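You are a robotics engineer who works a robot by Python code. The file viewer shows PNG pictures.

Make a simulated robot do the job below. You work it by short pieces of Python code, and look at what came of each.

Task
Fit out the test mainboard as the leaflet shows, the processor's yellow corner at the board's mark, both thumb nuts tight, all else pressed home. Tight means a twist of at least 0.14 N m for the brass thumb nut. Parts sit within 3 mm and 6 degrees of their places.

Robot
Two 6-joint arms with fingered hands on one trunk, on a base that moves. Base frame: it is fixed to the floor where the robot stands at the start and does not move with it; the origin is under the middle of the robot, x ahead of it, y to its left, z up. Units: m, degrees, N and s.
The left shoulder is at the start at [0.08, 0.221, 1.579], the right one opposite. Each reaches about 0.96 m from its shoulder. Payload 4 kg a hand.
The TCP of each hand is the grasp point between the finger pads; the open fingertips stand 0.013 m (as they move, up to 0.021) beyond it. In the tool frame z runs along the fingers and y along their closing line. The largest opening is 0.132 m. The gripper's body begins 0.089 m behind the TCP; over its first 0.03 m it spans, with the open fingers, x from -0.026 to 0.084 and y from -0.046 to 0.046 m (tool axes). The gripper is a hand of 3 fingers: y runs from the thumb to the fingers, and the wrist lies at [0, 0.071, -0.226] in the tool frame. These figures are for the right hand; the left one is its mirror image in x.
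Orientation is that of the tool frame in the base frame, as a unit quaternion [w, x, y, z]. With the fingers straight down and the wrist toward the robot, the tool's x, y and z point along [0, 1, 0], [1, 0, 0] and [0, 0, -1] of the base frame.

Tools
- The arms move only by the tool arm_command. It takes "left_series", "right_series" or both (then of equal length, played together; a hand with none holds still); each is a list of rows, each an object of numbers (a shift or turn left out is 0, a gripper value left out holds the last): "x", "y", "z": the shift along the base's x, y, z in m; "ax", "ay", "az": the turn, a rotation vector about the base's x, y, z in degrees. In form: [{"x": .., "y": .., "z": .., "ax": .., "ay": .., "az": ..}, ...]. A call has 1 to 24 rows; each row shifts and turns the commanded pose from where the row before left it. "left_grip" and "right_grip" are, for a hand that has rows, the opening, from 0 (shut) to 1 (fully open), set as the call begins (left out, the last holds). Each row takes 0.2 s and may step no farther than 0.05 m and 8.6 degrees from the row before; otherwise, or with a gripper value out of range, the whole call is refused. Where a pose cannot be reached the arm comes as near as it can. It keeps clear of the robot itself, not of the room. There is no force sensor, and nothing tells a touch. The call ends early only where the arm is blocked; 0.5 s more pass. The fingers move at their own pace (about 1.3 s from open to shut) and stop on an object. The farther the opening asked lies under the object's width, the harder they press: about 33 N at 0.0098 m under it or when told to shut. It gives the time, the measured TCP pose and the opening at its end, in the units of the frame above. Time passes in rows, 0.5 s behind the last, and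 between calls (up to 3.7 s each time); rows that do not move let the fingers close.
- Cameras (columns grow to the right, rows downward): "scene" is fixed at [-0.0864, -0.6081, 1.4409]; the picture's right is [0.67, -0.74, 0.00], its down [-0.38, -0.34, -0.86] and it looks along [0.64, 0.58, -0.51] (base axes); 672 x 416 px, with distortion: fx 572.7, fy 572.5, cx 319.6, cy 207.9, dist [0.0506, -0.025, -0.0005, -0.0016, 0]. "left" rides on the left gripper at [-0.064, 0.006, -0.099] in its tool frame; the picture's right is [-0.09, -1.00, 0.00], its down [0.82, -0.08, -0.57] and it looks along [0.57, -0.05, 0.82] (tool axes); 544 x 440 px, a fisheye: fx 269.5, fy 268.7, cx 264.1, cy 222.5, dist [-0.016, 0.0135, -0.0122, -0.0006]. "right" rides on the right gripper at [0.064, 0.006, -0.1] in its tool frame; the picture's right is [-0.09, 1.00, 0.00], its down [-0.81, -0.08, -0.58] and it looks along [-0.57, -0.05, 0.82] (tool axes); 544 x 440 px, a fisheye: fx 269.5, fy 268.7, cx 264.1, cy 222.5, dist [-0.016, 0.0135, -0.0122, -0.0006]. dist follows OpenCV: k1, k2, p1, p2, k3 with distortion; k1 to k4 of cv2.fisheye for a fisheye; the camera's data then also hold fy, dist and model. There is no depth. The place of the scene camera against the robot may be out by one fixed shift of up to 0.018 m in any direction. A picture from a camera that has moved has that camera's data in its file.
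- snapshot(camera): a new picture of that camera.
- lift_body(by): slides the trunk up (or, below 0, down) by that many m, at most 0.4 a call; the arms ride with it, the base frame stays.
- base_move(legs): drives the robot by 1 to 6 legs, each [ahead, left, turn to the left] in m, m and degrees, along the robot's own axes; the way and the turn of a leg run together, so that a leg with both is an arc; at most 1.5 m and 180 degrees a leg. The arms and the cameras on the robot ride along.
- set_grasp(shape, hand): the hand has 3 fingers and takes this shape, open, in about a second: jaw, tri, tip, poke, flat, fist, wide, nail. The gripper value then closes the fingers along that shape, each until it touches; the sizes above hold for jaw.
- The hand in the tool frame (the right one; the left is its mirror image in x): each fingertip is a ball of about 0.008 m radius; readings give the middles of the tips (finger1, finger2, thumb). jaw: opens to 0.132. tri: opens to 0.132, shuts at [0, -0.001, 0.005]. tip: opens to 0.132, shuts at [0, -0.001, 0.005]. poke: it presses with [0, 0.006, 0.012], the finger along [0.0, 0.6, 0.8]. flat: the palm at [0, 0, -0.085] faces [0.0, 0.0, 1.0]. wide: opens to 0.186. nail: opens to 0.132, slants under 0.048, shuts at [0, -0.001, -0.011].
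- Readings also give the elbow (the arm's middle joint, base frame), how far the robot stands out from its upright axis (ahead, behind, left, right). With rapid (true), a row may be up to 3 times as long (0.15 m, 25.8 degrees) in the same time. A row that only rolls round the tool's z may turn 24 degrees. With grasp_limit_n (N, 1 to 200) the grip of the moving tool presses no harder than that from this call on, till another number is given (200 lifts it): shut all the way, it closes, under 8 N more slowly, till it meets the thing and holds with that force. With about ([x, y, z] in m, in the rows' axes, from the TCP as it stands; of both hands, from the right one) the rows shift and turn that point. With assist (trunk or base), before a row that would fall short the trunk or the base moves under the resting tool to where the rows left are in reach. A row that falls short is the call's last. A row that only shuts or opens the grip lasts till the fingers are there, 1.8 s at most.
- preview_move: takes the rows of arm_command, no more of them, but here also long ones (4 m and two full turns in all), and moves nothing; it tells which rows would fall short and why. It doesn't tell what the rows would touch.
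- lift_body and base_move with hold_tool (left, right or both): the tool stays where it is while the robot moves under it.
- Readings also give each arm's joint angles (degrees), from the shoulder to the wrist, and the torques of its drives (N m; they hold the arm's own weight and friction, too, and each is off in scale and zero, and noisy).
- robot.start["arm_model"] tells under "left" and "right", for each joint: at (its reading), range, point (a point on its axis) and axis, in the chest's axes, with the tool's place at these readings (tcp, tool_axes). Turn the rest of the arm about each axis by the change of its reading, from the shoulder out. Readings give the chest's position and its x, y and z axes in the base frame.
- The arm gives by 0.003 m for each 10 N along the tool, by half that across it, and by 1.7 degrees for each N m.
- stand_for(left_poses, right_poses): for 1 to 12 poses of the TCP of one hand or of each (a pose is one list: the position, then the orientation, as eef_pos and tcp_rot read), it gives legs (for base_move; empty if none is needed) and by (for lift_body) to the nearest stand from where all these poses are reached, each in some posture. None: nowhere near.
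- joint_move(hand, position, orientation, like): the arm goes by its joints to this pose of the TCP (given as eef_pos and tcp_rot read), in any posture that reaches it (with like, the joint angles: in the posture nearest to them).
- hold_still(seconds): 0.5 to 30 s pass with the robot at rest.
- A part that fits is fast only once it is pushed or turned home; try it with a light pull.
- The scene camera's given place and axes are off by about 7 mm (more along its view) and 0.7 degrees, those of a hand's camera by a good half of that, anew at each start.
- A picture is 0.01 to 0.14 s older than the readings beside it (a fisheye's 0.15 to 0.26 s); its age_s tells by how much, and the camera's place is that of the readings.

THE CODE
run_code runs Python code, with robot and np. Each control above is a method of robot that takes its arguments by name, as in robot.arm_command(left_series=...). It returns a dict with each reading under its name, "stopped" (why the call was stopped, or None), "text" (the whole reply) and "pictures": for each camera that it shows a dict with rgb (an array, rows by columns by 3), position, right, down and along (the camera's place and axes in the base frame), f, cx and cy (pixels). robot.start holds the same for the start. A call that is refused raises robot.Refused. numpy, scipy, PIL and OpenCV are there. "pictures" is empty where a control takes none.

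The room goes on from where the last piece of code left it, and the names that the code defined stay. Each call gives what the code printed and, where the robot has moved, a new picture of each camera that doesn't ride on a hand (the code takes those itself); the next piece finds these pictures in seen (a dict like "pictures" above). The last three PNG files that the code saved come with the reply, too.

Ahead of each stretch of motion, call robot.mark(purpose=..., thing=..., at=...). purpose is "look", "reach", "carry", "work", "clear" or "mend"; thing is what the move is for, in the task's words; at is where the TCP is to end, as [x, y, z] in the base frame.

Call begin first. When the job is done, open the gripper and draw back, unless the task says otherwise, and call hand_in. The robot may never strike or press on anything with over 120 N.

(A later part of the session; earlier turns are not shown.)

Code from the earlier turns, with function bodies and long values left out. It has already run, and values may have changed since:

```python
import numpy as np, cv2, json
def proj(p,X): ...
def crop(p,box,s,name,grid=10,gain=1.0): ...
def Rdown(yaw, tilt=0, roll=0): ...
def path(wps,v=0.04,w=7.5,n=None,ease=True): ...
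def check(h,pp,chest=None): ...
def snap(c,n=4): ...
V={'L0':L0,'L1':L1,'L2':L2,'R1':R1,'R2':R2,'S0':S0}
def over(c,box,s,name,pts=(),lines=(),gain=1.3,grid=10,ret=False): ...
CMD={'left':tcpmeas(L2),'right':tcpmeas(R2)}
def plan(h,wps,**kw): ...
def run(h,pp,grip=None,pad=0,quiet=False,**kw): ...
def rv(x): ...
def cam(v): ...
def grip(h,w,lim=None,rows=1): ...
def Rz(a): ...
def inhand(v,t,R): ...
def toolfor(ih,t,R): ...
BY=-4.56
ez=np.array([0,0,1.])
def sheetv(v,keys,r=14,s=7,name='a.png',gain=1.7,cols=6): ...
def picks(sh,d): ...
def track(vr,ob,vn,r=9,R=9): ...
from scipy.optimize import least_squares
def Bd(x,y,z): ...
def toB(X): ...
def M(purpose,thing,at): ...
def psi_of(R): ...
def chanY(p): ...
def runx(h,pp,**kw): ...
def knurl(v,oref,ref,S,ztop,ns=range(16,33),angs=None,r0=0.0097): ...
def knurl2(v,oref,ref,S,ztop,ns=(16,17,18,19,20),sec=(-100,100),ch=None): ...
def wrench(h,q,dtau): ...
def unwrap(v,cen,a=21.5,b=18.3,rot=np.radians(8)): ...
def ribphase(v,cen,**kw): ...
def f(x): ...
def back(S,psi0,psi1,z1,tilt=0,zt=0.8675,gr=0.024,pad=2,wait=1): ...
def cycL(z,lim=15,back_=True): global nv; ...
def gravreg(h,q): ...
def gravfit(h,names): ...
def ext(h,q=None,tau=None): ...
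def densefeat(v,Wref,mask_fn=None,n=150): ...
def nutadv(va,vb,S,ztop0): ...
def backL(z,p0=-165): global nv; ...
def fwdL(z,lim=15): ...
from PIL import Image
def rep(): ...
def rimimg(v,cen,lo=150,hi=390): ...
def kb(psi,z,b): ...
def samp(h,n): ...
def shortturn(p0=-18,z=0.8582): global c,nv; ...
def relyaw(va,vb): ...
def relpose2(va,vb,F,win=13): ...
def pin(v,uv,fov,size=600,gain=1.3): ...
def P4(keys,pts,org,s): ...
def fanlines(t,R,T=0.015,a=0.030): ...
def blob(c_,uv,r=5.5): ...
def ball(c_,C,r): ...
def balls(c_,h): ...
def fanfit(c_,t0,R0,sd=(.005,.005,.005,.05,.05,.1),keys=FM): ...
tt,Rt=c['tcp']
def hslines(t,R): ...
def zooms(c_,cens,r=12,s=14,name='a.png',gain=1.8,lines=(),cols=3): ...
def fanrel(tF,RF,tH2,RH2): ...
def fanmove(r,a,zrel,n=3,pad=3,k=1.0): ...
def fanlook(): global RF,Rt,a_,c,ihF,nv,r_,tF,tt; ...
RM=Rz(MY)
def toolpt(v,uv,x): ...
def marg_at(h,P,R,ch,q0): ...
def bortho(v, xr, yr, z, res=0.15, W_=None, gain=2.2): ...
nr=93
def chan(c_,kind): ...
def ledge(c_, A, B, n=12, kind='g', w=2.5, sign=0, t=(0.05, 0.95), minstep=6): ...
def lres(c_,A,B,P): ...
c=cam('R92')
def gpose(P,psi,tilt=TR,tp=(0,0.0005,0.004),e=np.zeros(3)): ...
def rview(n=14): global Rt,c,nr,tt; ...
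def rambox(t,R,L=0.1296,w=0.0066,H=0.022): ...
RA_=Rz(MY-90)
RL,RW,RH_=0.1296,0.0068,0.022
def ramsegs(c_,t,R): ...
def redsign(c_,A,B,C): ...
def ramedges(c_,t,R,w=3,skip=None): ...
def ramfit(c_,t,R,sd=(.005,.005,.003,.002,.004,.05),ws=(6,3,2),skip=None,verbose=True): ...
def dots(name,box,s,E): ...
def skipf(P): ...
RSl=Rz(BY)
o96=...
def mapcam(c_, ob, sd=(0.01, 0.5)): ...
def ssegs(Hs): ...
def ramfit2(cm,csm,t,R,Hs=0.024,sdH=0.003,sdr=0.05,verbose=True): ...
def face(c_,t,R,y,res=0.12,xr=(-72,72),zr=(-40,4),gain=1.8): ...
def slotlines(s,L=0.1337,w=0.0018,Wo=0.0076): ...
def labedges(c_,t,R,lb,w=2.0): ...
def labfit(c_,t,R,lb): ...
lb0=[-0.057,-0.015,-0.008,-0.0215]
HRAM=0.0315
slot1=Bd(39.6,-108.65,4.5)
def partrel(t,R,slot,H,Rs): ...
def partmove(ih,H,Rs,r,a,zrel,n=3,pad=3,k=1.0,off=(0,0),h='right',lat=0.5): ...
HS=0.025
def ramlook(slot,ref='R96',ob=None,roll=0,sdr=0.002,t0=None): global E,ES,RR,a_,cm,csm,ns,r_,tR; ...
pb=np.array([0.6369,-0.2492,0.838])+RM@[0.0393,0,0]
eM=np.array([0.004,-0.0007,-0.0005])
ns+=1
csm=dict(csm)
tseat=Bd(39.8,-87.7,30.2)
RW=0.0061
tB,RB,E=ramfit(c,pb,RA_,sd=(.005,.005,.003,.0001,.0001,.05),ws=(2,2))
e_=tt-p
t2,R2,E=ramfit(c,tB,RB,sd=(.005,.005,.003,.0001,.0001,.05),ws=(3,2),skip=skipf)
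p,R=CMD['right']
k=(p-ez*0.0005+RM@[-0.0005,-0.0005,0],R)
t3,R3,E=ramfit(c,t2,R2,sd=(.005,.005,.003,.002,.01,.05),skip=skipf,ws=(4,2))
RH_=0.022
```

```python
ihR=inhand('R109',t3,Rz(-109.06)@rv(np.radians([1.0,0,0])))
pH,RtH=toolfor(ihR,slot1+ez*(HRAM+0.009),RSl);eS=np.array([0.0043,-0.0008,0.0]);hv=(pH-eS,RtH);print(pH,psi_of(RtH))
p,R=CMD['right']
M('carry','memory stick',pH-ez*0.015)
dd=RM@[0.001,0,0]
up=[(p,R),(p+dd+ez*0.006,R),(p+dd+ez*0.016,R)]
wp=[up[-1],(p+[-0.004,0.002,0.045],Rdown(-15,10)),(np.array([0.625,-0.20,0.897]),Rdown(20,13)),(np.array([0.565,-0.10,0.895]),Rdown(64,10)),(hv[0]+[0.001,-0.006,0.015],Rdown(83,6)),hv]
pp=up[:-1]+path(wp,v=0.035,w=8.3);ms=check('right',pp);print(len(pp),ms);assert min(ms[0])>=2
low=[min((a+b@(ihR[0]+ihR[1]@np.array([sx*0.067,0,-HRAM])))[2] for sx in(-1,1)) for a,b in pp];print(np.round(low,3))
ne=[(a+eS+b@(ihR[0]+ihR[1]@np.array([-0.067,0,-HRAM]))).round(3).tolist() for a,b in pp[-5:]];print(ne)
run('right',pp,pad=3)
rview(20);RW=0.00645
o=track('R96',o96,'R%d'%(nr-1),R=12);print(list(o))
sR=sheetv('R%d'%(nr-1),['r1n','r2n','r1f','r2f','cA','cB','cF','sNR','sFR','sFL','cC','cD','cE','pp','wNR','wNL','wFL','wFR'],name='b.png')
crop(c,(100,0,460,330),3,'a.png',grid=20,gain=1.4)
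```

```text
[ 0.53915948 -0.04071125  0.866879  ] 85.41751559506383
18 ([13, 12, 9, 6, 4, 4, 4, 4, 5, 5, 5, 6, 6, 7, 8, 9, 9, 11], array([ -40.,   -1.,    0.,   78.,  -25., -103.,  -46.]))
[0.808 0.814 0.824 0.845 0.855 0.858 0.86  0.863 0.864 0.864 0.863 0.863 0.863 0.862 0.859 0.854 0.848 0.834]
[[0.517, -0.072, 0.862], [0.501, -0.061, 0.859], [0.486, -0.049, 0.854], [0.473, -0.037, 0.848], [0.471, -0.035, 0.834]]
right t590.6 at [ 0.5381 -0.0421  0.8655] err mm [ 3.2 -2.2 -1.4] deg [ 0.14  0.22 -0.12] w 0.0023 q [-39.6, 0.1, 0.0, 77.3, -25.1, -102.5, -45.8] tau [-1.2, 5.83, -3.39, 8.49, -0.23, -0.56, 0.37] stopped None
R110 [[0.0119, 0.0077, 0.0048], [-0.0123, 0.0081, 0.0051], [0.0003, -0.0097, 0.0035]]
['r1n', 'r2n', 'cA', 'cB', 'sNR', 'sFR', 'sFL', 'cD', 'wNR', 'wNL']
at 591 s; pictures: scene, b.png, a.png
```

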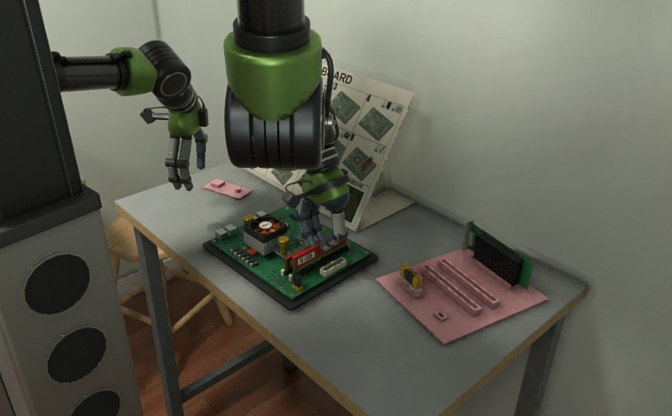

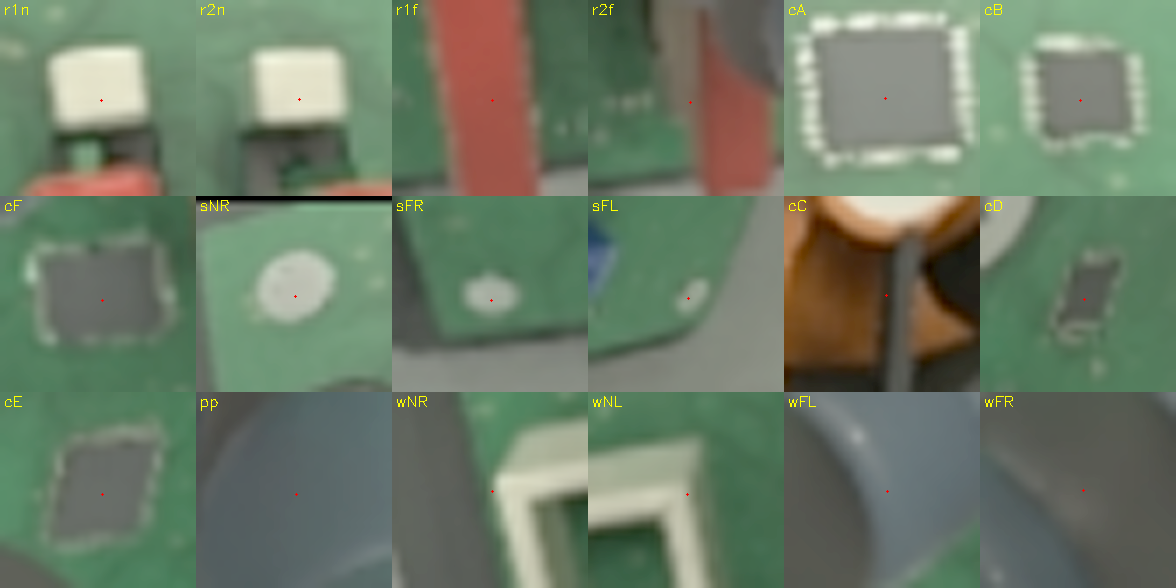

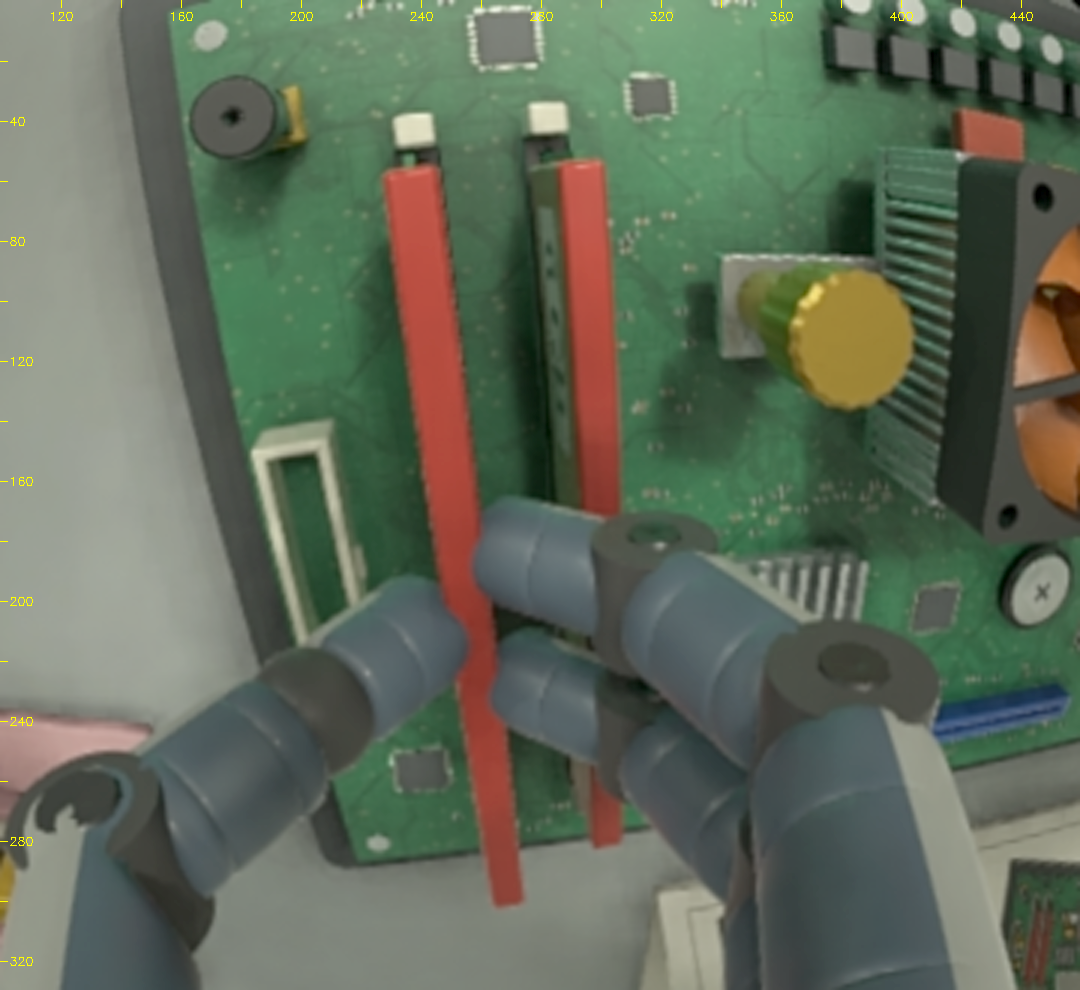

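```python
o110=picks(sR,dict(r1n=(98,86),r2n=(299,86),cA=(887,88),cB=(1083,93),cF=(102,293),sNR=(295,286),sFR=(491,295),sFL=(692,296),cD=(1088,293),cE=(103,487),wNR=(494,482),wNL=(686,484)))
cm=mapcam(c,o110);print(cm['res'],(cm['tcp'][0]-CMD['right'][0])*1e3)
LB=np.array([-0.0580,-0.01733,-0.00628,-0.02003])
def ramfit3(cm,csm,t,R,sdr=0.03):
    t0,R0=t,R;x=np.zeros(6);tt_,Rt_=cm['tcp']
    def skip(P):
        m=np.zeros(len(P),bool)
        for t_ in cm['st']['right_fingertips']: m|=np.linalg.norm(P-proj(cm,(tt_+Rt_@np.array(t_))[None])[0],axis=1)<24
        return m
    a=np.array;y=-RW/2;LS=[(a([LB[0],y,LB[2]]),a([LB[0],y,LB[3]])),(a([LB[1],y,LB[2]]),a([LB[1],y,LB[3]])),(a([LB[0],y,LB[2]]),a([LB[1],y,LB[2]])),(a([LB[0],y,LB[3]]),a([LB[1],y,LB[3]]))]
    top=[(a([-RL/2,sy*RW/2,0]),a([RL/2,sy*RW/2,0])) for sy in(-1,1)]+[(a([sx*RL/2,-RW/2,0]),a([sx*RL/2,RW/2,0])) for sx in(-1,1)]
    global RH_
    RH_=0.0
    for w in(3,2,1.5):
        E=ramedges(cm,t,R,w,skip);EL_=labedges(csm,t,R,LB,w=w);sg=ssegs(HS)[1:3]
        ES=[ledge(csm,t+R@a_,t+R@b_,n=n,kind='red',w=w,sign=redsign(csm,t+R@a_,t+R@b_,t+R@C),t=tr,minstep=4) for a_,b_,C,tr,n in sg]
        def res(x):
            t_,R_=t0+R0@x[:3],R0@rv(x[3:6])
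            return [lres(cm,t_+R_@p,t_+R_@q,P) for (p,q),P in zip(top,E)]+[lres(csm,t_+R_@p,t_+R_@q,P) for (p,q),P in zip(LS,EL_)]+[lres(csm,t_+R_@s[0],t_+R_@s[1],P) for s,P in zip(sg,ES)]
        wt=[0.6,0.6,0.25,0.25,0.2,0.2,0.3,0.3,0.6,0.4]
        s=least_squares(lambda x:np.r_[np.concatenate([r/k for r,k in zip(res(x),wt)]),x/np.array([.01,.01,.01,sdr,.1,.1])],x,x_scale=1e-3,loss='soft_l1');x=s.x;t,R=t0+R0@x[:3],R0@rv(x[3:6])
    RH_=0.022;sd=np.sqrt(np.diag(np.linalg.inv(s.jac.T@s.jac)))
    print('  sd',(sd[:3]*1e3).round(2),np.degrees(sd[3:]).round(2),'res',[(len(r),float(np.median(r).round(2))) if len(r) else None for r in res(x)])
    print('  top',toB(t)[0].round(2),'in tool',(Rt_.T@(t-tt_)*1e3).round(1),'cam y',round((R.T@(cm['position']-t))[1]*1e3,1));return t,R
s='S%d'%ns;ns+=1;V[s]=snap('scene',30);csm=dict(csm);csm['rgb']=V[s]['rgb']
tR,RR=ramfit3(cm,csm,cm['tcp'][0]+cm['tcp'][1]@ihR[0],cm['tcp'][1]@ihR[1]);r_,a_=partrel(tR,RR,slot1,HRAM,RSl)
over(csm,(275,215,355,295),12,'b.png',gain=1.6,lines=rambox(tR,RR,w=RW,H=HS));
over(cm,(215,30,315,130),9,'a.png',gain=1.6,lines=slotlines(slot1)+rambox(tR,RR,w=RW,H=HS)[:1]+rambox(tseat,RSl,w=RW,H=HS)[:2]);
```

```text
{'r1n': [0.5, 0.3], 'r2n': [0.1, 0.2], 'cA': [-0.3, -0.1], 'cB': [-0.2, -0.4], 'cF': [0.0, 0.1], 'sNR': [0.0, 0.0], 'sFR': [0.0, -0.1], 'sFL': [-0.1, -0.2], 'cD': [-0.0, 0.2], 'cE': [0.3, 0.2], 'wNR': [-0.4, -0.2], 'wNL': [0.1, -0.0]} [ 3.93991541 -1.71612363 -1.96572037]
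  sd [0.05 0.04 0.12] [0.59 0.12 0.05] res [(33, 0.01), (26, 0.01), (4, 0.06), (4, -0.06), (6, -0.03), (6, 0.07), (14, -0.09), (14, 0.06), (14, 0.16), (8, -0.31)]
  top [  39.3 -109.5   43.8] in tool [1.  0.5 0.7] cam y 3.5
bottom rel slot mm [-0.89  0.04  7.8 ] rot [1.56 1.07 0.05]
at 591 s; pictures: b.png, a.png
```

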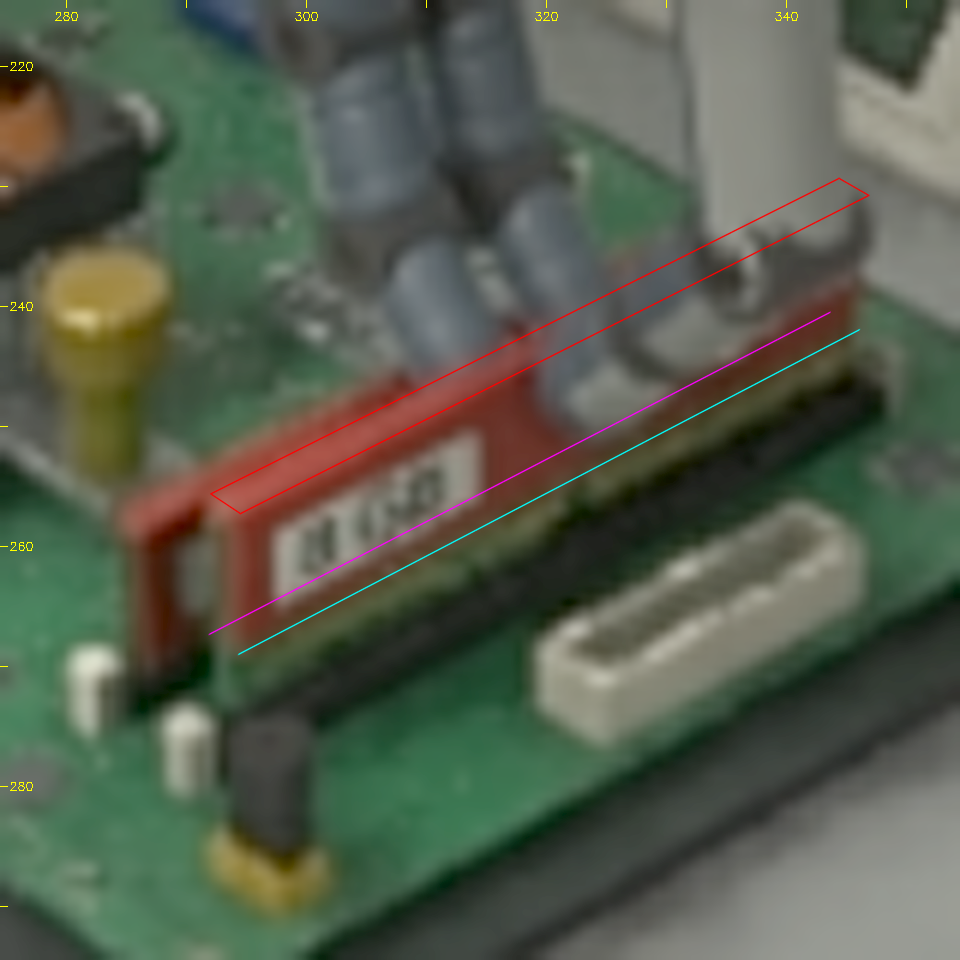

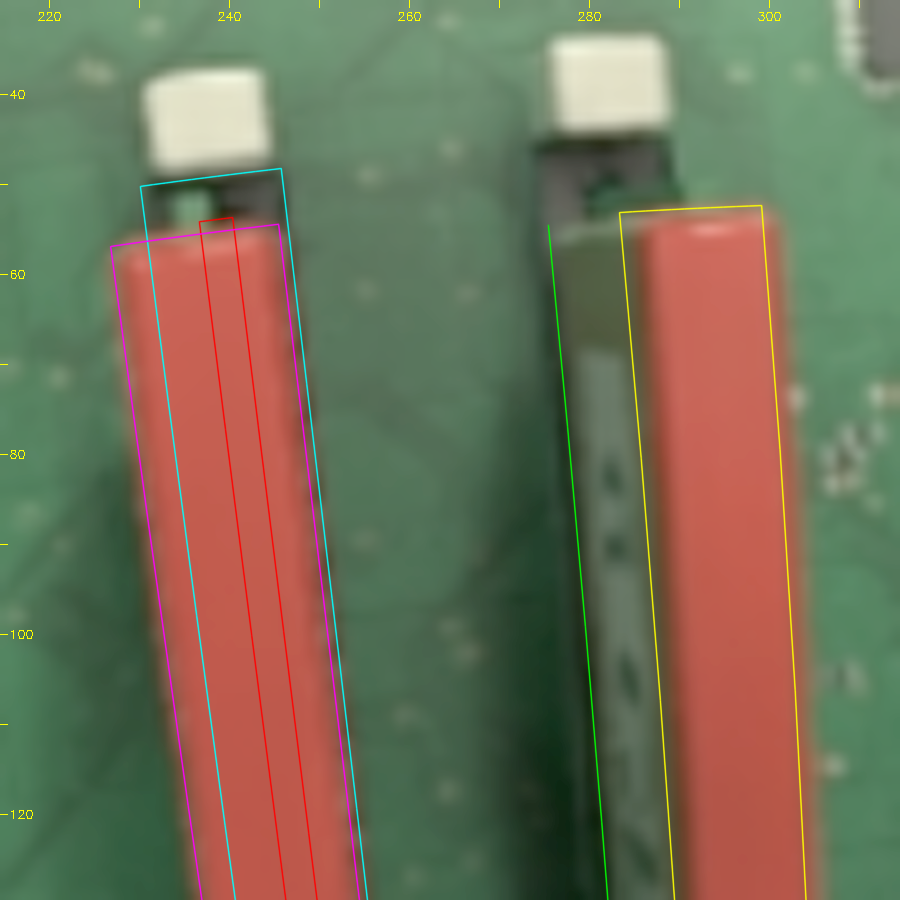

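```python
ihR=(cm['tcp'][1].T@(tR-cm['tcp'][0]),cm['tcp'][1].T@RR)
def ramlook3(slot,ref='R110',ob=o110,sdr=0.02):
    global cm,csm,tR,RR,r_,a_,ns,ihR
    v=rview(16);o=track(ref,ob,v);cm=mapcam(c,o);print('  n',len(o),'max res',max(np.hypot(*e) for e in cm['res'].values()).round(1),'true-cmd',((cm['tcp'][0]-CMD['right'][0])*1e3).round(2),'ext',ext('right')[0])
    s='S%d'%ns;ns+=1;V[s]=snap('scene',24);csm=dict(csm);csm['rgb']=V[s]['rgb']
    tR,RR=ramfit3(cm,csm,cm['tcp'][0]+cm['tcp'][1]@ihR[0],cm['tcp'][1]@ihR[1],sdr=sdr);ihR=(cm['tcp'][1].T@(tR-cm['tcp'][0]),cm['tcp'][1].T@RR)
    r_,a_=partrel(tR,RR,slot,HRAM,RSl)
    a=over(cm,(215,30,325,110),8,'a.png',gain=1.6,lines=slotlines(slot)+rambox(tR,RR,w=RW,H=HS)[:1]+rambox(tseat,RSl,w=RW,H=HS)[:1]);b=over(csm,(275,215,355,295),8,'a.png',gain=1.6);Image.fromarray(np.hstack([a,b])).save('a.png')
partmove(ihR,HRAM,RSl,r_,a_,0.0016,k=0.9)
ramlook3(slot1)
```

```text
right t591.8 at [ 0.5382 -0.0389  0.859 ] err mm [ 2.9  0.3 -1.7] deg [-0.26  0.22  0.01] w 0.0023 q [-40.8, 1.1, 0.0, 74.7, -26.2, -102.4, -43.9] tau [-0.94, 5.97, -2.55, 7.33, -0.29, -0.66, 0.36] stopped None
R111 [[0.0119, 0.0077, 0.0048], [-0.0123, 0.0081, 0.0051], [0.0003, -0.0097, 0.0035]]
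  n 11 max res 0.7 true-cmd [ 4.1  -0.32 -1.14] ext [-0.46 -0.3  -0.19 -0.07  0.02 -0.06]
  sd [0.05 0.04 0.13] [0.73 0.12 0.05] res [(33, -0.02), (26, 0.02), (4, -0.08), (4, -0.09), (6, -0.2), (6, -0.16), (14, 0.01), (14, -0.04), (14, 0.02), (8, -0.48)]
  top [  39.7 -107.3   38.3] in tool [1.  0.4 0.8] cam y 0.1
bottom rel slot mm [0.11 0.15 2.29] rot [-2.1  -0.07 -0.18]
at 592 s; pictures: scene, a.png
```

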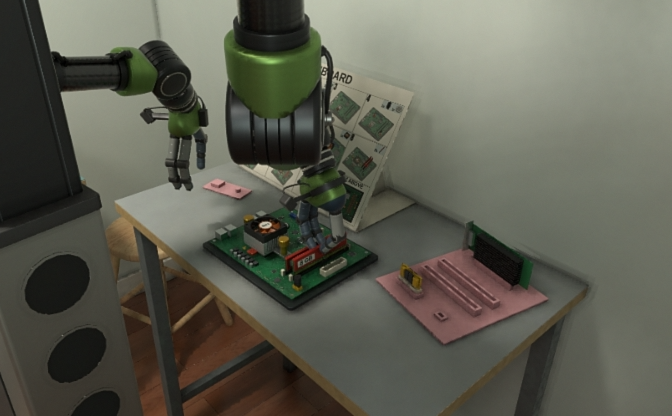

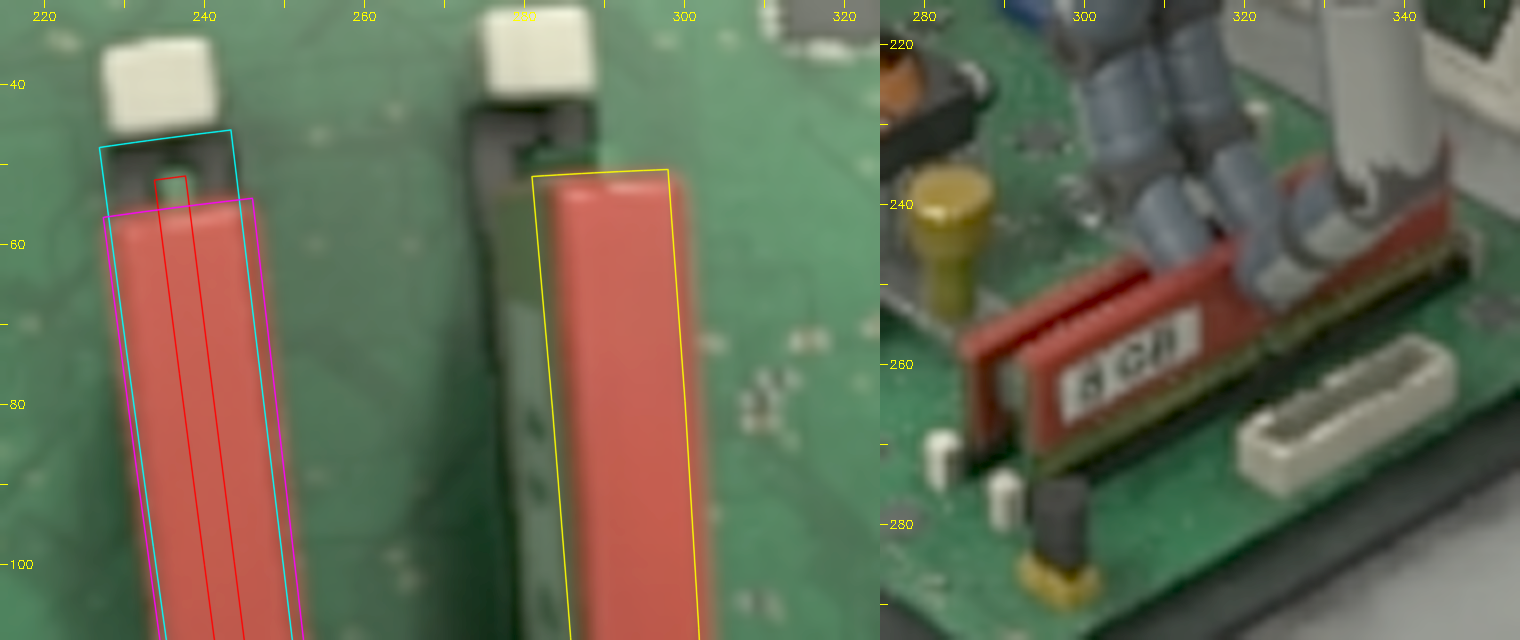

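```python
for ro in(-2.1,-1,0): print(ro,labfit(csm,tR,Rz(BY-0.18)@rv(np.radians([ro,-0.07,0])),lb0)[0])
M('work','memory stick',CMD['right'][0]-ez*0.008)
p,R=CMD['right'];d=RSl@np.array([0.0,-0.0009,0])
run('right',[(p,R),(p+d-ez*0.0008,R),(p+d-ez*0.003,R),(p+d-ez*0.0055,R),(p+d-ez*0.008,R),(p+d-ez*0.0105,R)],pad=4)
ramlook3(slot1)
```

```text
-2.1 [-57.55 -16.92  -6.32 -19.95]
-1 [-57.33 -16.69  -6.36 -20.24]
0 [-57.13 -16.46  -6.4  -20.52]
right t593.7 at [ 0.5396 -0.0394  0.8562] err mm [4.4 0.7 6. ] deg [0.08 0.09 0.01] w 0.0027 q [-40.6, 1.4, 0.0, 73.6, -26.1, -101.4, -43.7] tau [-0.08, 3.2, -2.56, 2.3, -0.03, 0.91, 0.54] stopped None
R112 [[0.0119, 0.0077, 0.0048], [-0.0123, 0.0081, 0.0051], [0.0003, -0.0097, 0.0035]]
  n 9 max res 0.9 true-cmd [4.2  0.19 5.25] ext [ 5.070e+00  5.200e-01 -2.063e+01 -1.600e-01  3.400e-01  2.000e-02]
  sd [0.05 0.04 0.12] [0.57 0.11 0.05] res [(33, -0.01), (26, 0.01), (4, -0.01), (4, -0.05), (6, -0.05), (6, -0.07), (14, 0.03), (14, 0.0), (14, 0.04), (8, -0.28)]
  top [  39.7 -108.2   35. ] in tool [ 1.  0. -0.] cam y 1.8
bottom rel slot mm [-0.1  -0.14 -0.99] rot [-1.11  0.39 -0.16]
at 594 s; pictures: scene, a.png
```

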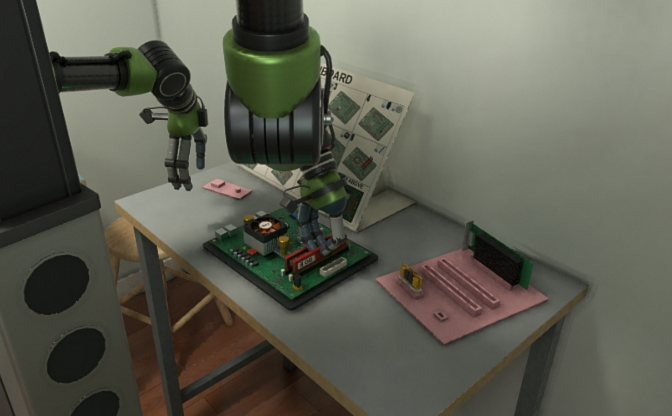

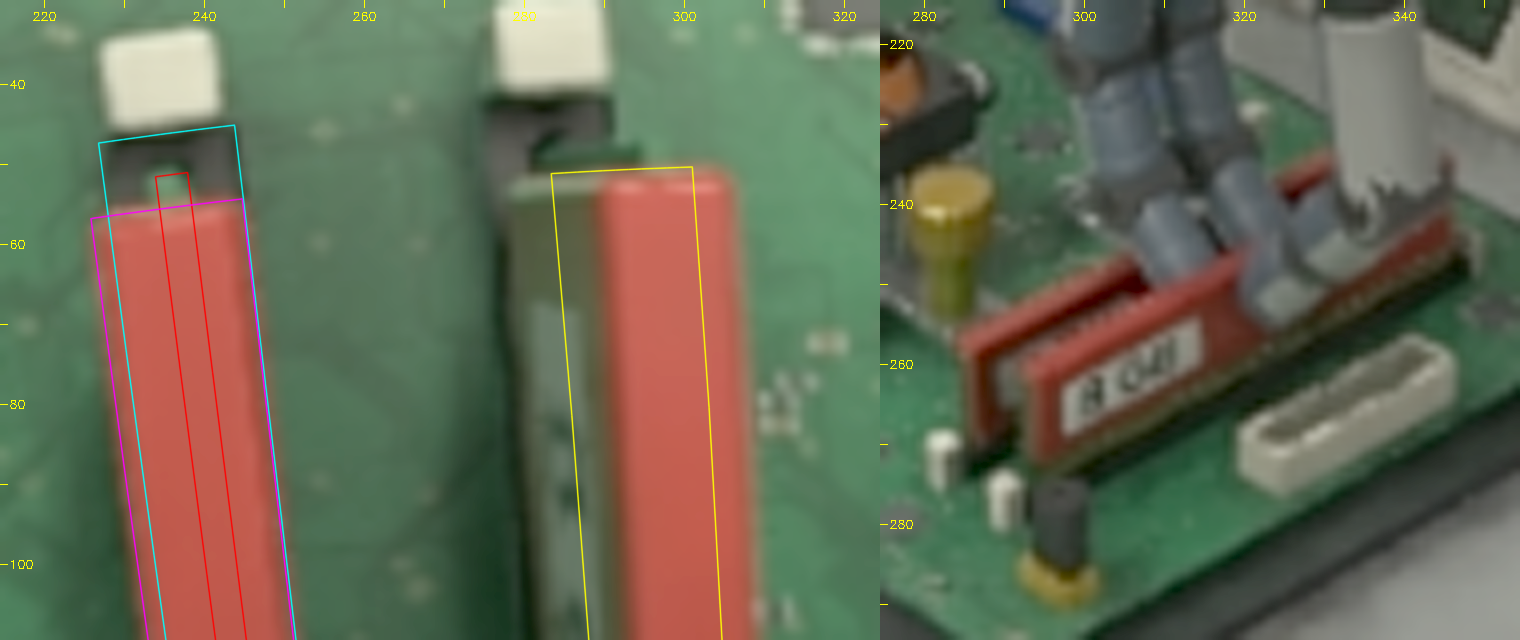

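```python
def leanpress(ang,dz,dy=0,n=3,pad=3,**kw):
    p,R=CMD['right'];piv=p+R@np.array([0,0.0,0.0042]);pp=[(p,R)]
    for i in range(1,n+1):
        Q=rv(np.radians(RSl@np.array([ang*i/n,0,0])));pp.append((piv+Q@(p-piv)+RSl@np.array([0,dy,dz])*i/n,Q@R))
    assert min(check('right',pp)[0])>=2
    run('right',pp,pad=pad,**kw)
leanpress(8,-0.002,-0.0008)
ihR=(ihR[0],rv(np.radians([0,0,0]))@cm['tcp'][1].T@RSl);ihR=(ihR[0],(rv(np.radians(RSl@np.array([8.,0,0])))@cm['tcp'][1]).T@RSl)
ramlook3(slot1,sdr=0.05)
```

```text
right t595.0 at [ 0.5399 -0.044   0.8532] err mm [ 4.8 -2.5  5.1] deg [-0.34  0.08 -0.06] w 0.0036 q [-36.7, -2.5, 0.0, 78.8, -22.1, -95.5, -46.7] tau [-1.74, 2.74, -2.34, 2.84, 0.61, 0.91, 0.5] stopped None
R113 [[0.0119, 0.0077, 0.0048], [-0.0123, 0.0081, 0.0051], [0.0003, -0.0097, 0.0035]]
  n 8 max res 0.8 true-cmd [ 4.16 -1.02  5.99] ext [ 2.900e+00  4.420e+00 -2.036e+01 -1.500e-01  1.300e-01 -1.000e-02]
  sd [0.05 0.04 0.14] [0.63 0.13 0.05] res [(34, -0.06), (26, 0.02), (4, -0.02), (4, -0.01), (6, -0.1), (6, 0.03), (14, 0.04), (14, -0.02), (14, 0.01), None]
  top [  39.7 -110.5   34.2] in tool [ 1.1  0.4 -0.5] cam y -5.9
bottom rel slot mm [-0.05 -0.59 -1.81] rot [ 2.22  0.28 -0.16]
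at 595 s; pictures: scene, a.png
```

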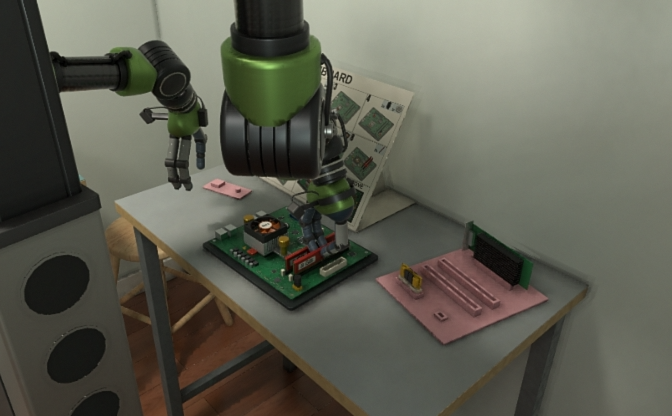

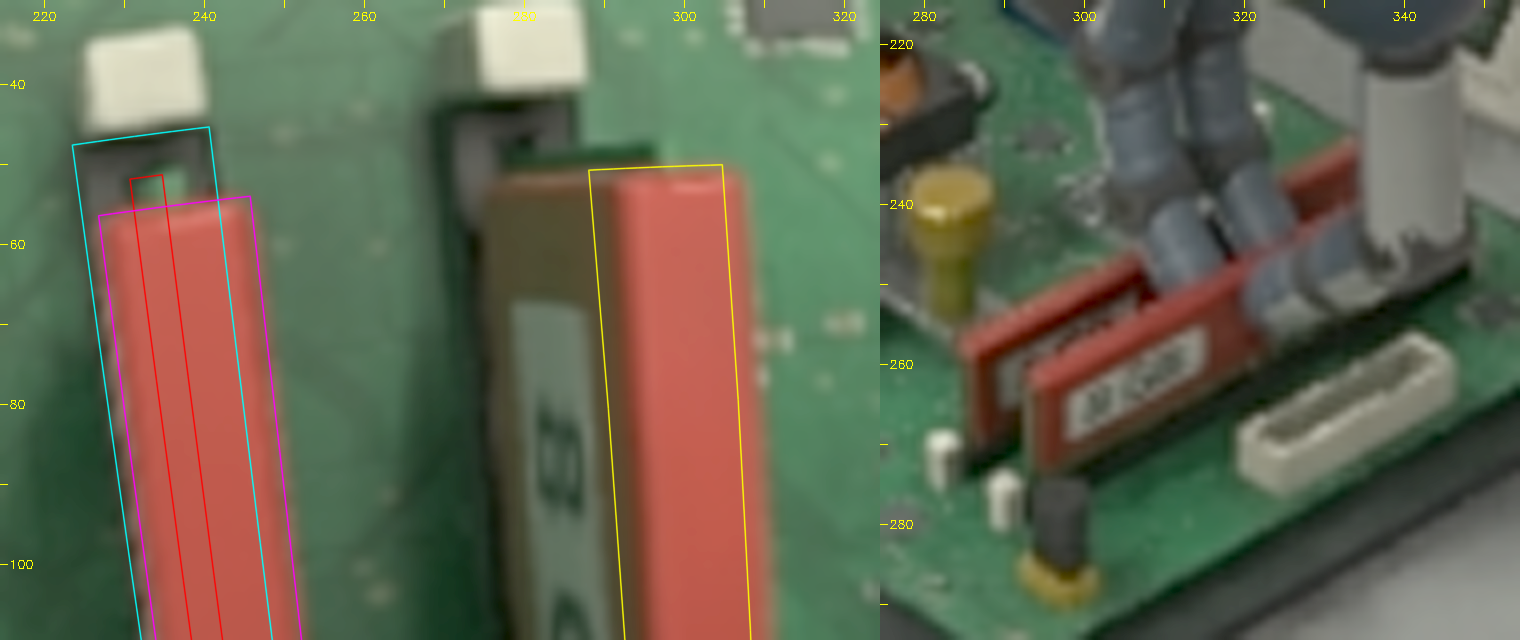

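```python
leanpress(7,-0.0045,0.0,n=4)
ihR=(ihR[0],(rv(np.radians(RSl@np.array([7.,0,0])))@cm['tcp'][1]).T@RSl@rv(np.radians([2.5,0,0])))
ramlook3(slot1,sdr=0.05)
```

```text
right t596.5 at [ 0.5395 -0.0426  0.8482] err mm [ 4.5 -0.6  4.7] deg [-0.07 -0.34 -0.1 ] w 0.0046 q [-32.9, -5.4, 0.0, 81.1, -18.0, -88.8, -49.5] tau [-0.9, 2.81, -2.43, 2.44, 0.52, 0.47, 0.35] stopped None
R114 [[0.0124, 0.0086, 0.0049], [-0.012, 0.0087, 0.0058], [-0.0001, -0.0062, 0.0005]]
  n 7 max res 1.2 true-cmd [ 4.21 -0.65  5.71] ext [  3.83   3.76 -19.75   0.04   0.51   0.06]
  sd [0.05 0.05 0.15] [0.59 0.14 0.06] res [(28, -0.0), (25, 0.03), (4, 0.01), (4, 0.03), (6, 0.07), (6, 0.0), (14, -0.06), (14, -0.03), (14, 0.45), None]
  top [  39.8 -108.6   30.1] in tool [ 1.   2.6 -0.6] cam y -23.3
bottom rel slot mm [ 0.22  0.18 -5.9 ] rot [ 0.27 -0.06 -0.23]
at 597 s; pictures: scene, a.png
```

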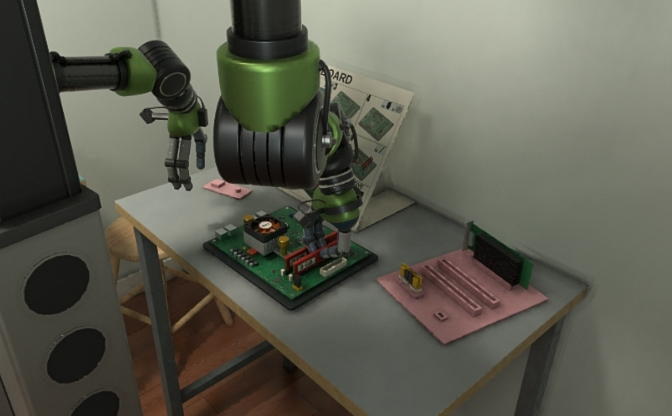

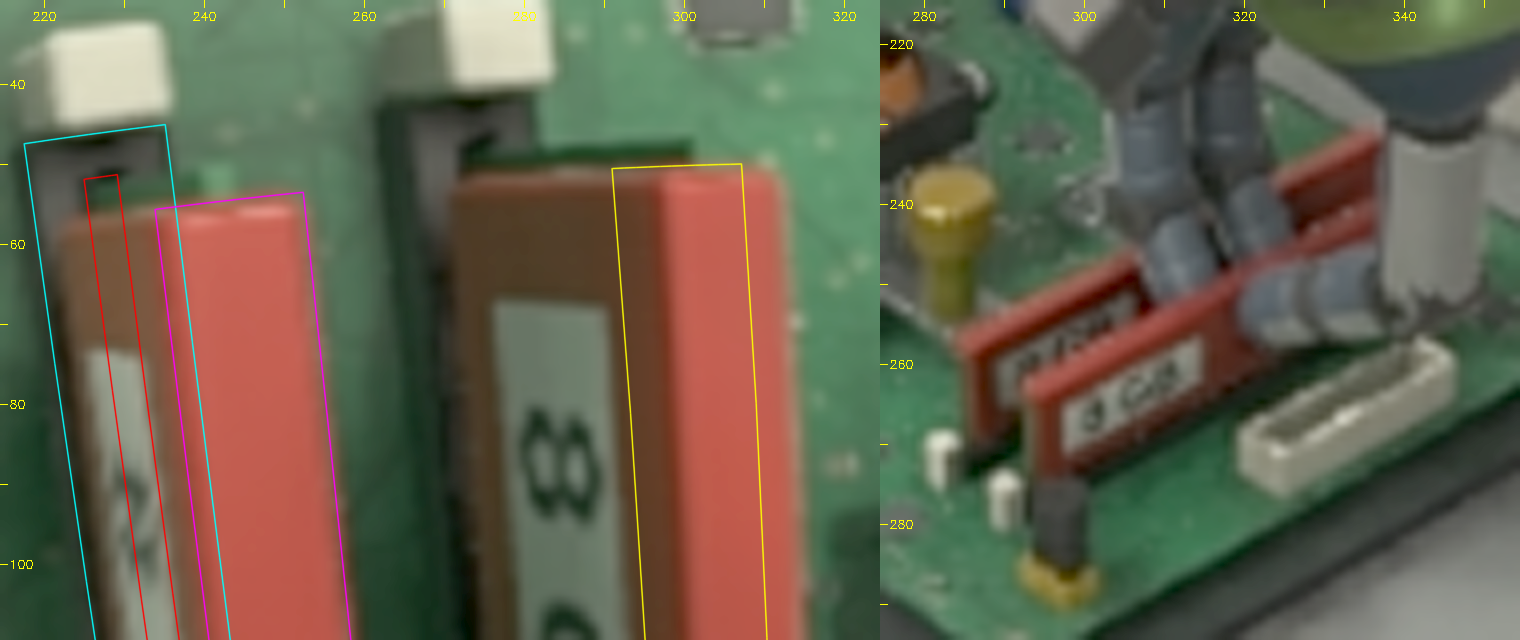

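```python
leanpress(0,-0.003,-0.0012,n=2,pad=2,grasp_limit_n=30)
ramlook3(slot1,sdr=0.05)
leanpress(0,0.0115,0.0003,n=3,pad=3,grasp_limit_n=9)
ramlook3(slot1,sdr=0.05)
```

```text
right t597.4 at [ 0.5387 -0.043   0.8494] err mm [3.8 0.2 8.9] deg [ 0.04 -0.36  0.01] w 0.0056 q [-32.7, -5.4, 0.0, 80.9, -17.9, -88.4, -49.7] tau [-0.58, 2.33, -2.94, 0.77, -0.08, 0.63, 0.47] stopped None
R115 [[0.0117, 0.0103, 0.0051], [-0.0119, 0.0096, 0.0064], [-0.0004, -0.005, -0.0001]]
  n 6 max res 1.3 true-cmd [4.47 0.2  7.48] ext [  6.36   3.15 -25.77  -0.14   0.56   0.15]
  sd [0.05 0.06 0.14] [0.57 0.13 0.07] res [(30, -0.01), (26, 0.03), (4, 0.03), (4, 0.01), (6, 0.06), (6, -0.03), (14, -0.01), (14, -0.04), (14, 0.45), None]
  top [  39.9 -108.2   30.1] in tool [ 1.1  3.7 -1.6] cam y -26.7
bottom rel slot mm [ 0.13 -0.19 -5.89] rot [-1.15  0.24 -0.19]
right t598.7 at [ 0.5379 -0.0448  0.8507] err mm [ 2.9 -1.9 -1.3] deg [-0.18 -0.11 -0.07] w 0.0027 q [-32.9, -5.7, 0.0, 81.8, -18.0, -89.3, -49.7] tau [-1.07, 5.54, -2.41, 8.35, 0.63, -0.27, 0.15] stopped None
R116 [[0.0122, 0.0112, 0.0055], [-0.0124, 0.0109, 0.0061], [-0.0001, -0.0072, 0.002]]
  n 5 max res 1.4 true-cmd [ 4.22 -0.93 -1.75] ext [-1.03  1.43  1.83  0.17  0.26 -0.01]
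  sd [0.05 0.06 0.15] [0.61 0.14 0.07] res [(33, -0.03), (27, 0.07), (4, 0.06), (4, 0.02), (6, 0.13), (6, -0.01), (14, -0.03), (14, -0.05), (14, 0.57), None]
  top [  39.9 -109.2   29.9] in tool [1.  2.8 0.7] cam y -21.6
bottom rel slot mm [ 0.23  0.37 -6.05] rot [ 1.66  0.12 -0.21]
at 599 s; pictures: scene, a.png
```

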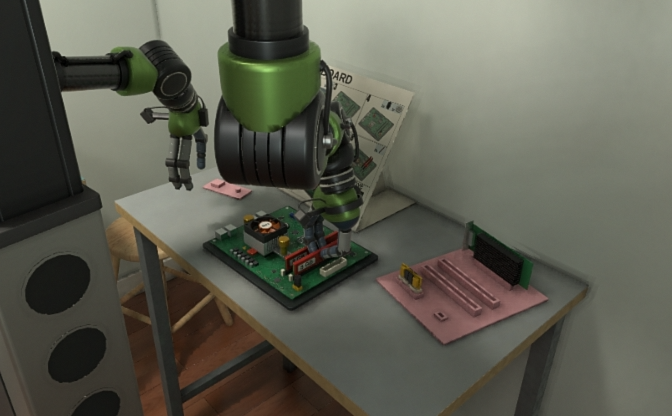

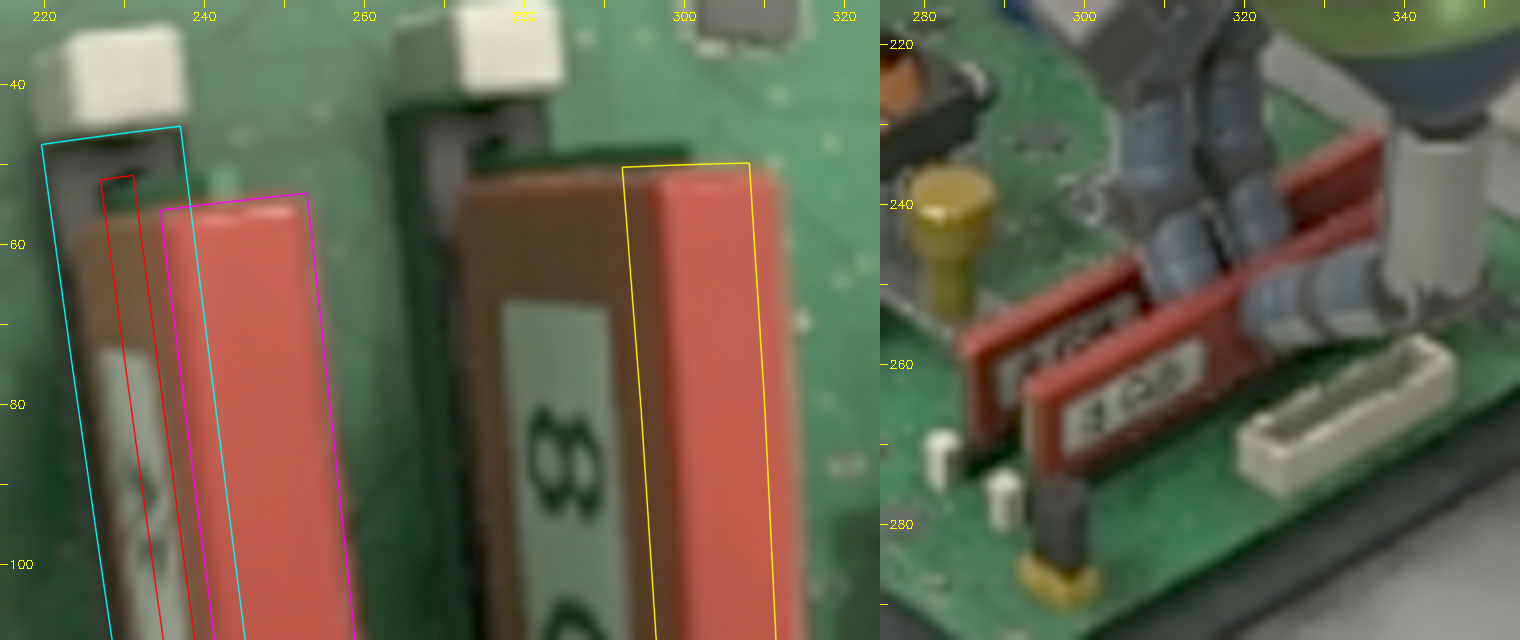

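```python
p,R=CMD['right']
M('clear','memory stick',p+ez*0.025)
dy=RSl@np.array([0,-0.001,0])
up=[(p,R),(p+dy+ez*0.002,R),(p+dy+ez*0.008,R),(p+dy*2+ez*0.022,rv(np.radians(RSl@np.array([-3.,0,0])))@R)]
run('right',up,grip=0.0075)
pm=RM@np.array([0.6292,0.0129,0.8465]);hv=gpose(pm+ez*0.012,-19.2,tilt=5,tp=(0,0.001,0.004),e=eM)
wp=[(np.array([0.555,-0.085,0.886]),Rdown(58,12)),(np.array([0.585,-0.16,0.883]),Rdown(15,12)),(hv[0]+[-0.002,0.004,0.008],Rdown(-10,8)),hv]
pp=plan('right',wp,v=0.04,w=8.3);ms=check('right',pp);print(len(pp),ms);assert min(ms[0])>=2
M('reach','power module',pm-ez*0.008)
run('right',pp,grip=0.026,pad=3,grasp_limit_n=200)
rview(20)
s='S%d'%ns;ns+=1;V[s]=snap('scene',24);csm=dict(csm);csm['rgb']=V[s]['rgb']
over(csm,(275,215,355,295),12,'b.png',gain=1.6,lines=rambox(tseat,RSl,w=0.0061,H=HS)[:1]+rambox(Bd(39.8,-108.65,30.1),RSl,w=0.0061,H=HS)[:2]);
over(c,(200,100,320,260),8,'a.png',gain=1.4,lines=[[pm+RA_@[-0.026,0,0],pm+RA_@[0.026,0,0]]]);
```

```text
right t599.9 at [ 0.5387 -0.0469  0.8723] err mm [ 3.9 -2.  -1.7] deg [ 0.06  0.22 -0.03] w 0.0077 q [-33.9, -5.8, 0.0, 85.7, -19.7, -95.2, -50.3] tau [-1.89, 5.31, -2.77, 8.68, -0.05, -0.39, 0.4] stopped None
15 ([19, 17, 13, 10, 8, 7, 6, 5, 5, 5, 4, 4, 4, 5, 5], array([  -1.,    3.,    0.,   74.,   12., -110.,   21.]))
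right t603.5 at [ 0.5968 -0.1936  0.8619] err mm [ 3.4 -0.6 -1. ] deg [ 0.23  0.19 -0.1 ] w 0.0264 q [-1.4, 3.4, 0.0, 72.9, 12.6, -109.3, 21.2] tau [-0.92, 6.48, -2.62, 7.49, 0.3, -0.58, 0.3] stopped None
R117 [[0.0121, 0.0211, 0.0047], [-0.012, 0.0215, 0.0052], [-0.0008, -0.0216, 0.0039]]
at 604 s; pictures: scene, b.png, a.png
```

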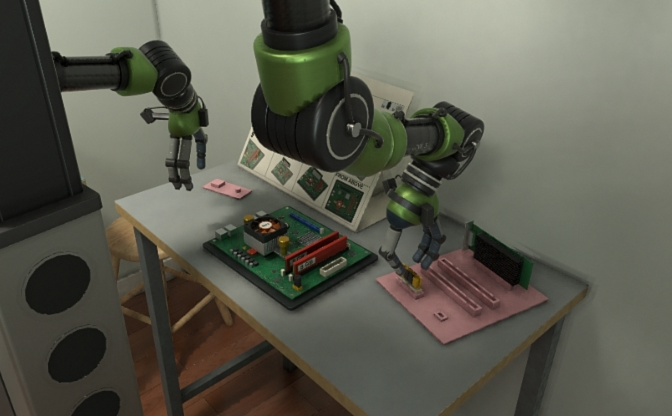

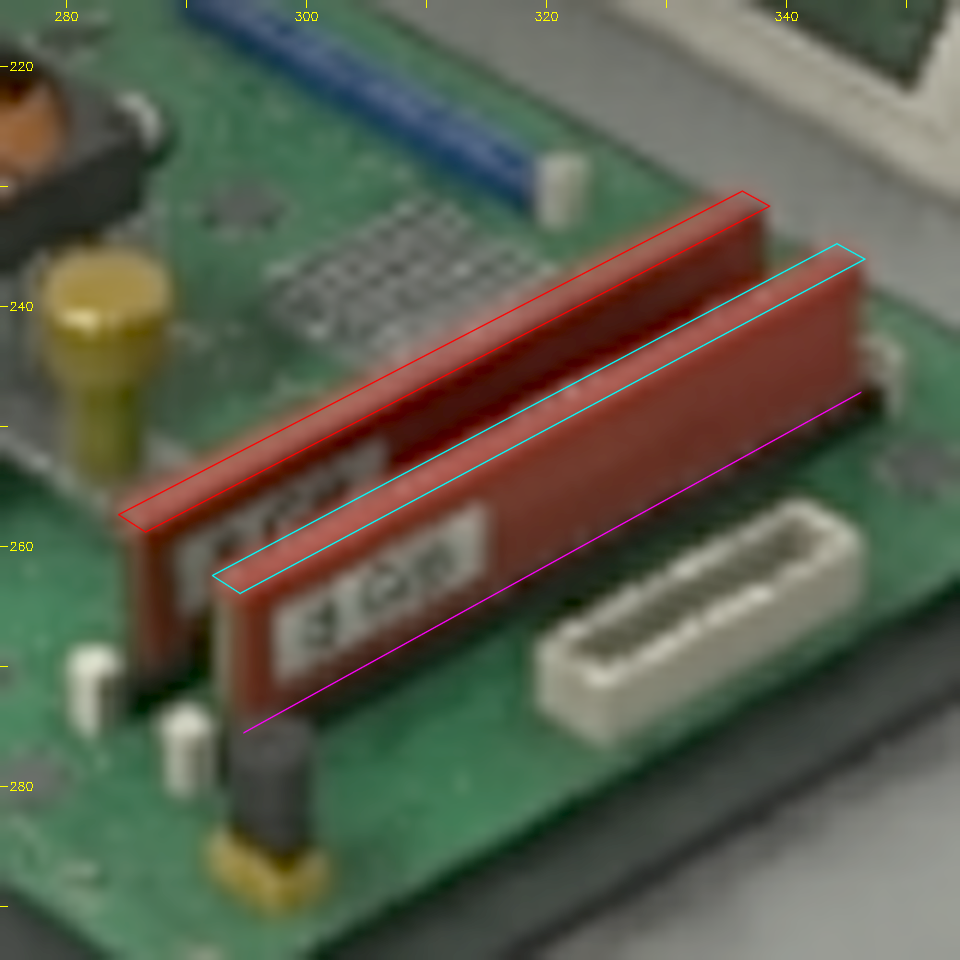

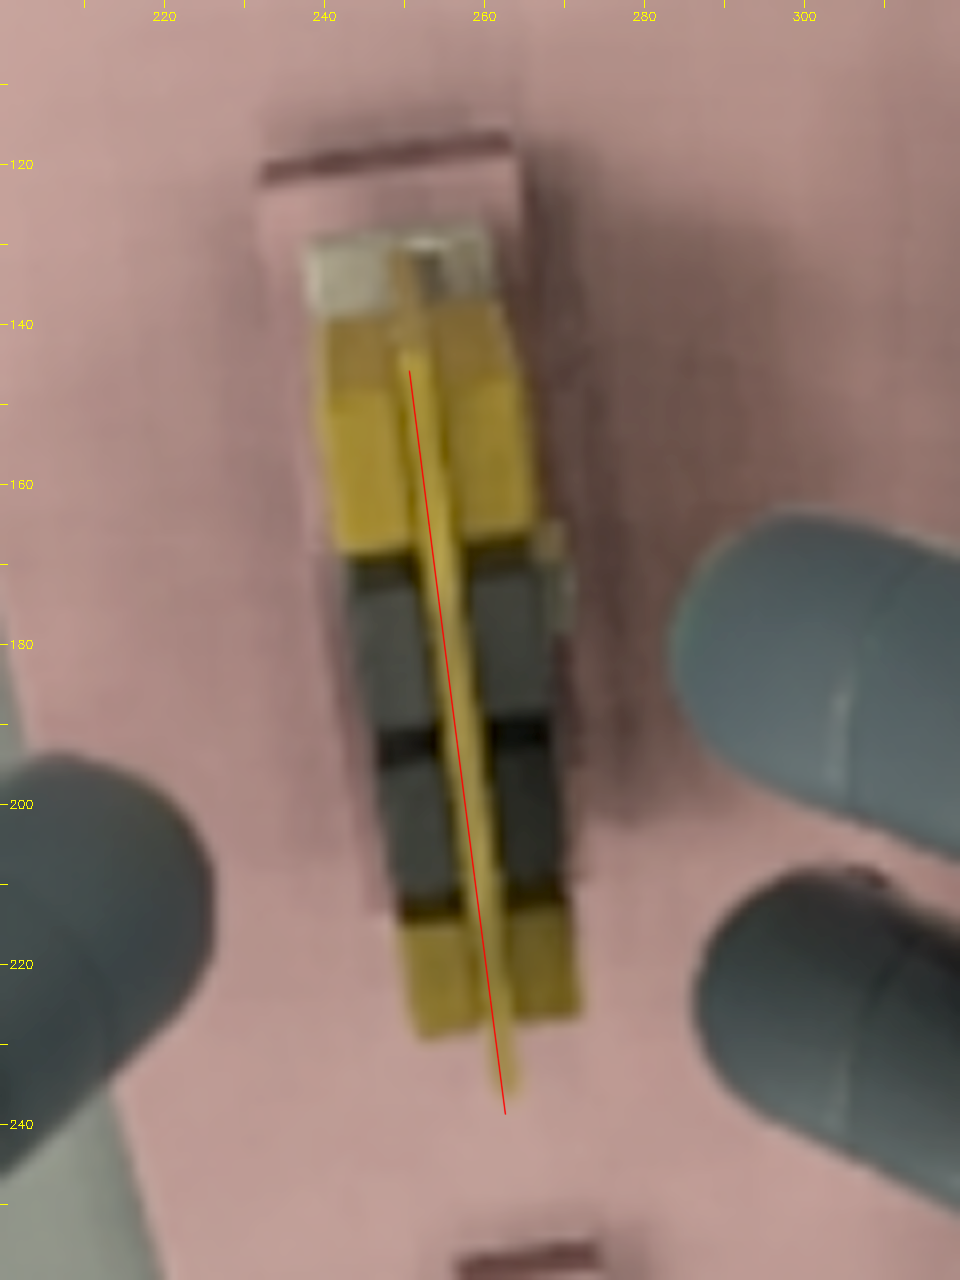

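```python
crop(cam('R6'),(345,135,465,195),10,'a.png',gain=1.2)
crop(cam('R94'),(95,55,185,215),7,'b.png',gain=1.5)
crop(cam('S63'),(390,255,430,305),20,'c.png',gain=1.3,grid=5)
```

```text
at 604 s; pictures: a.png, b.png, c.png
```

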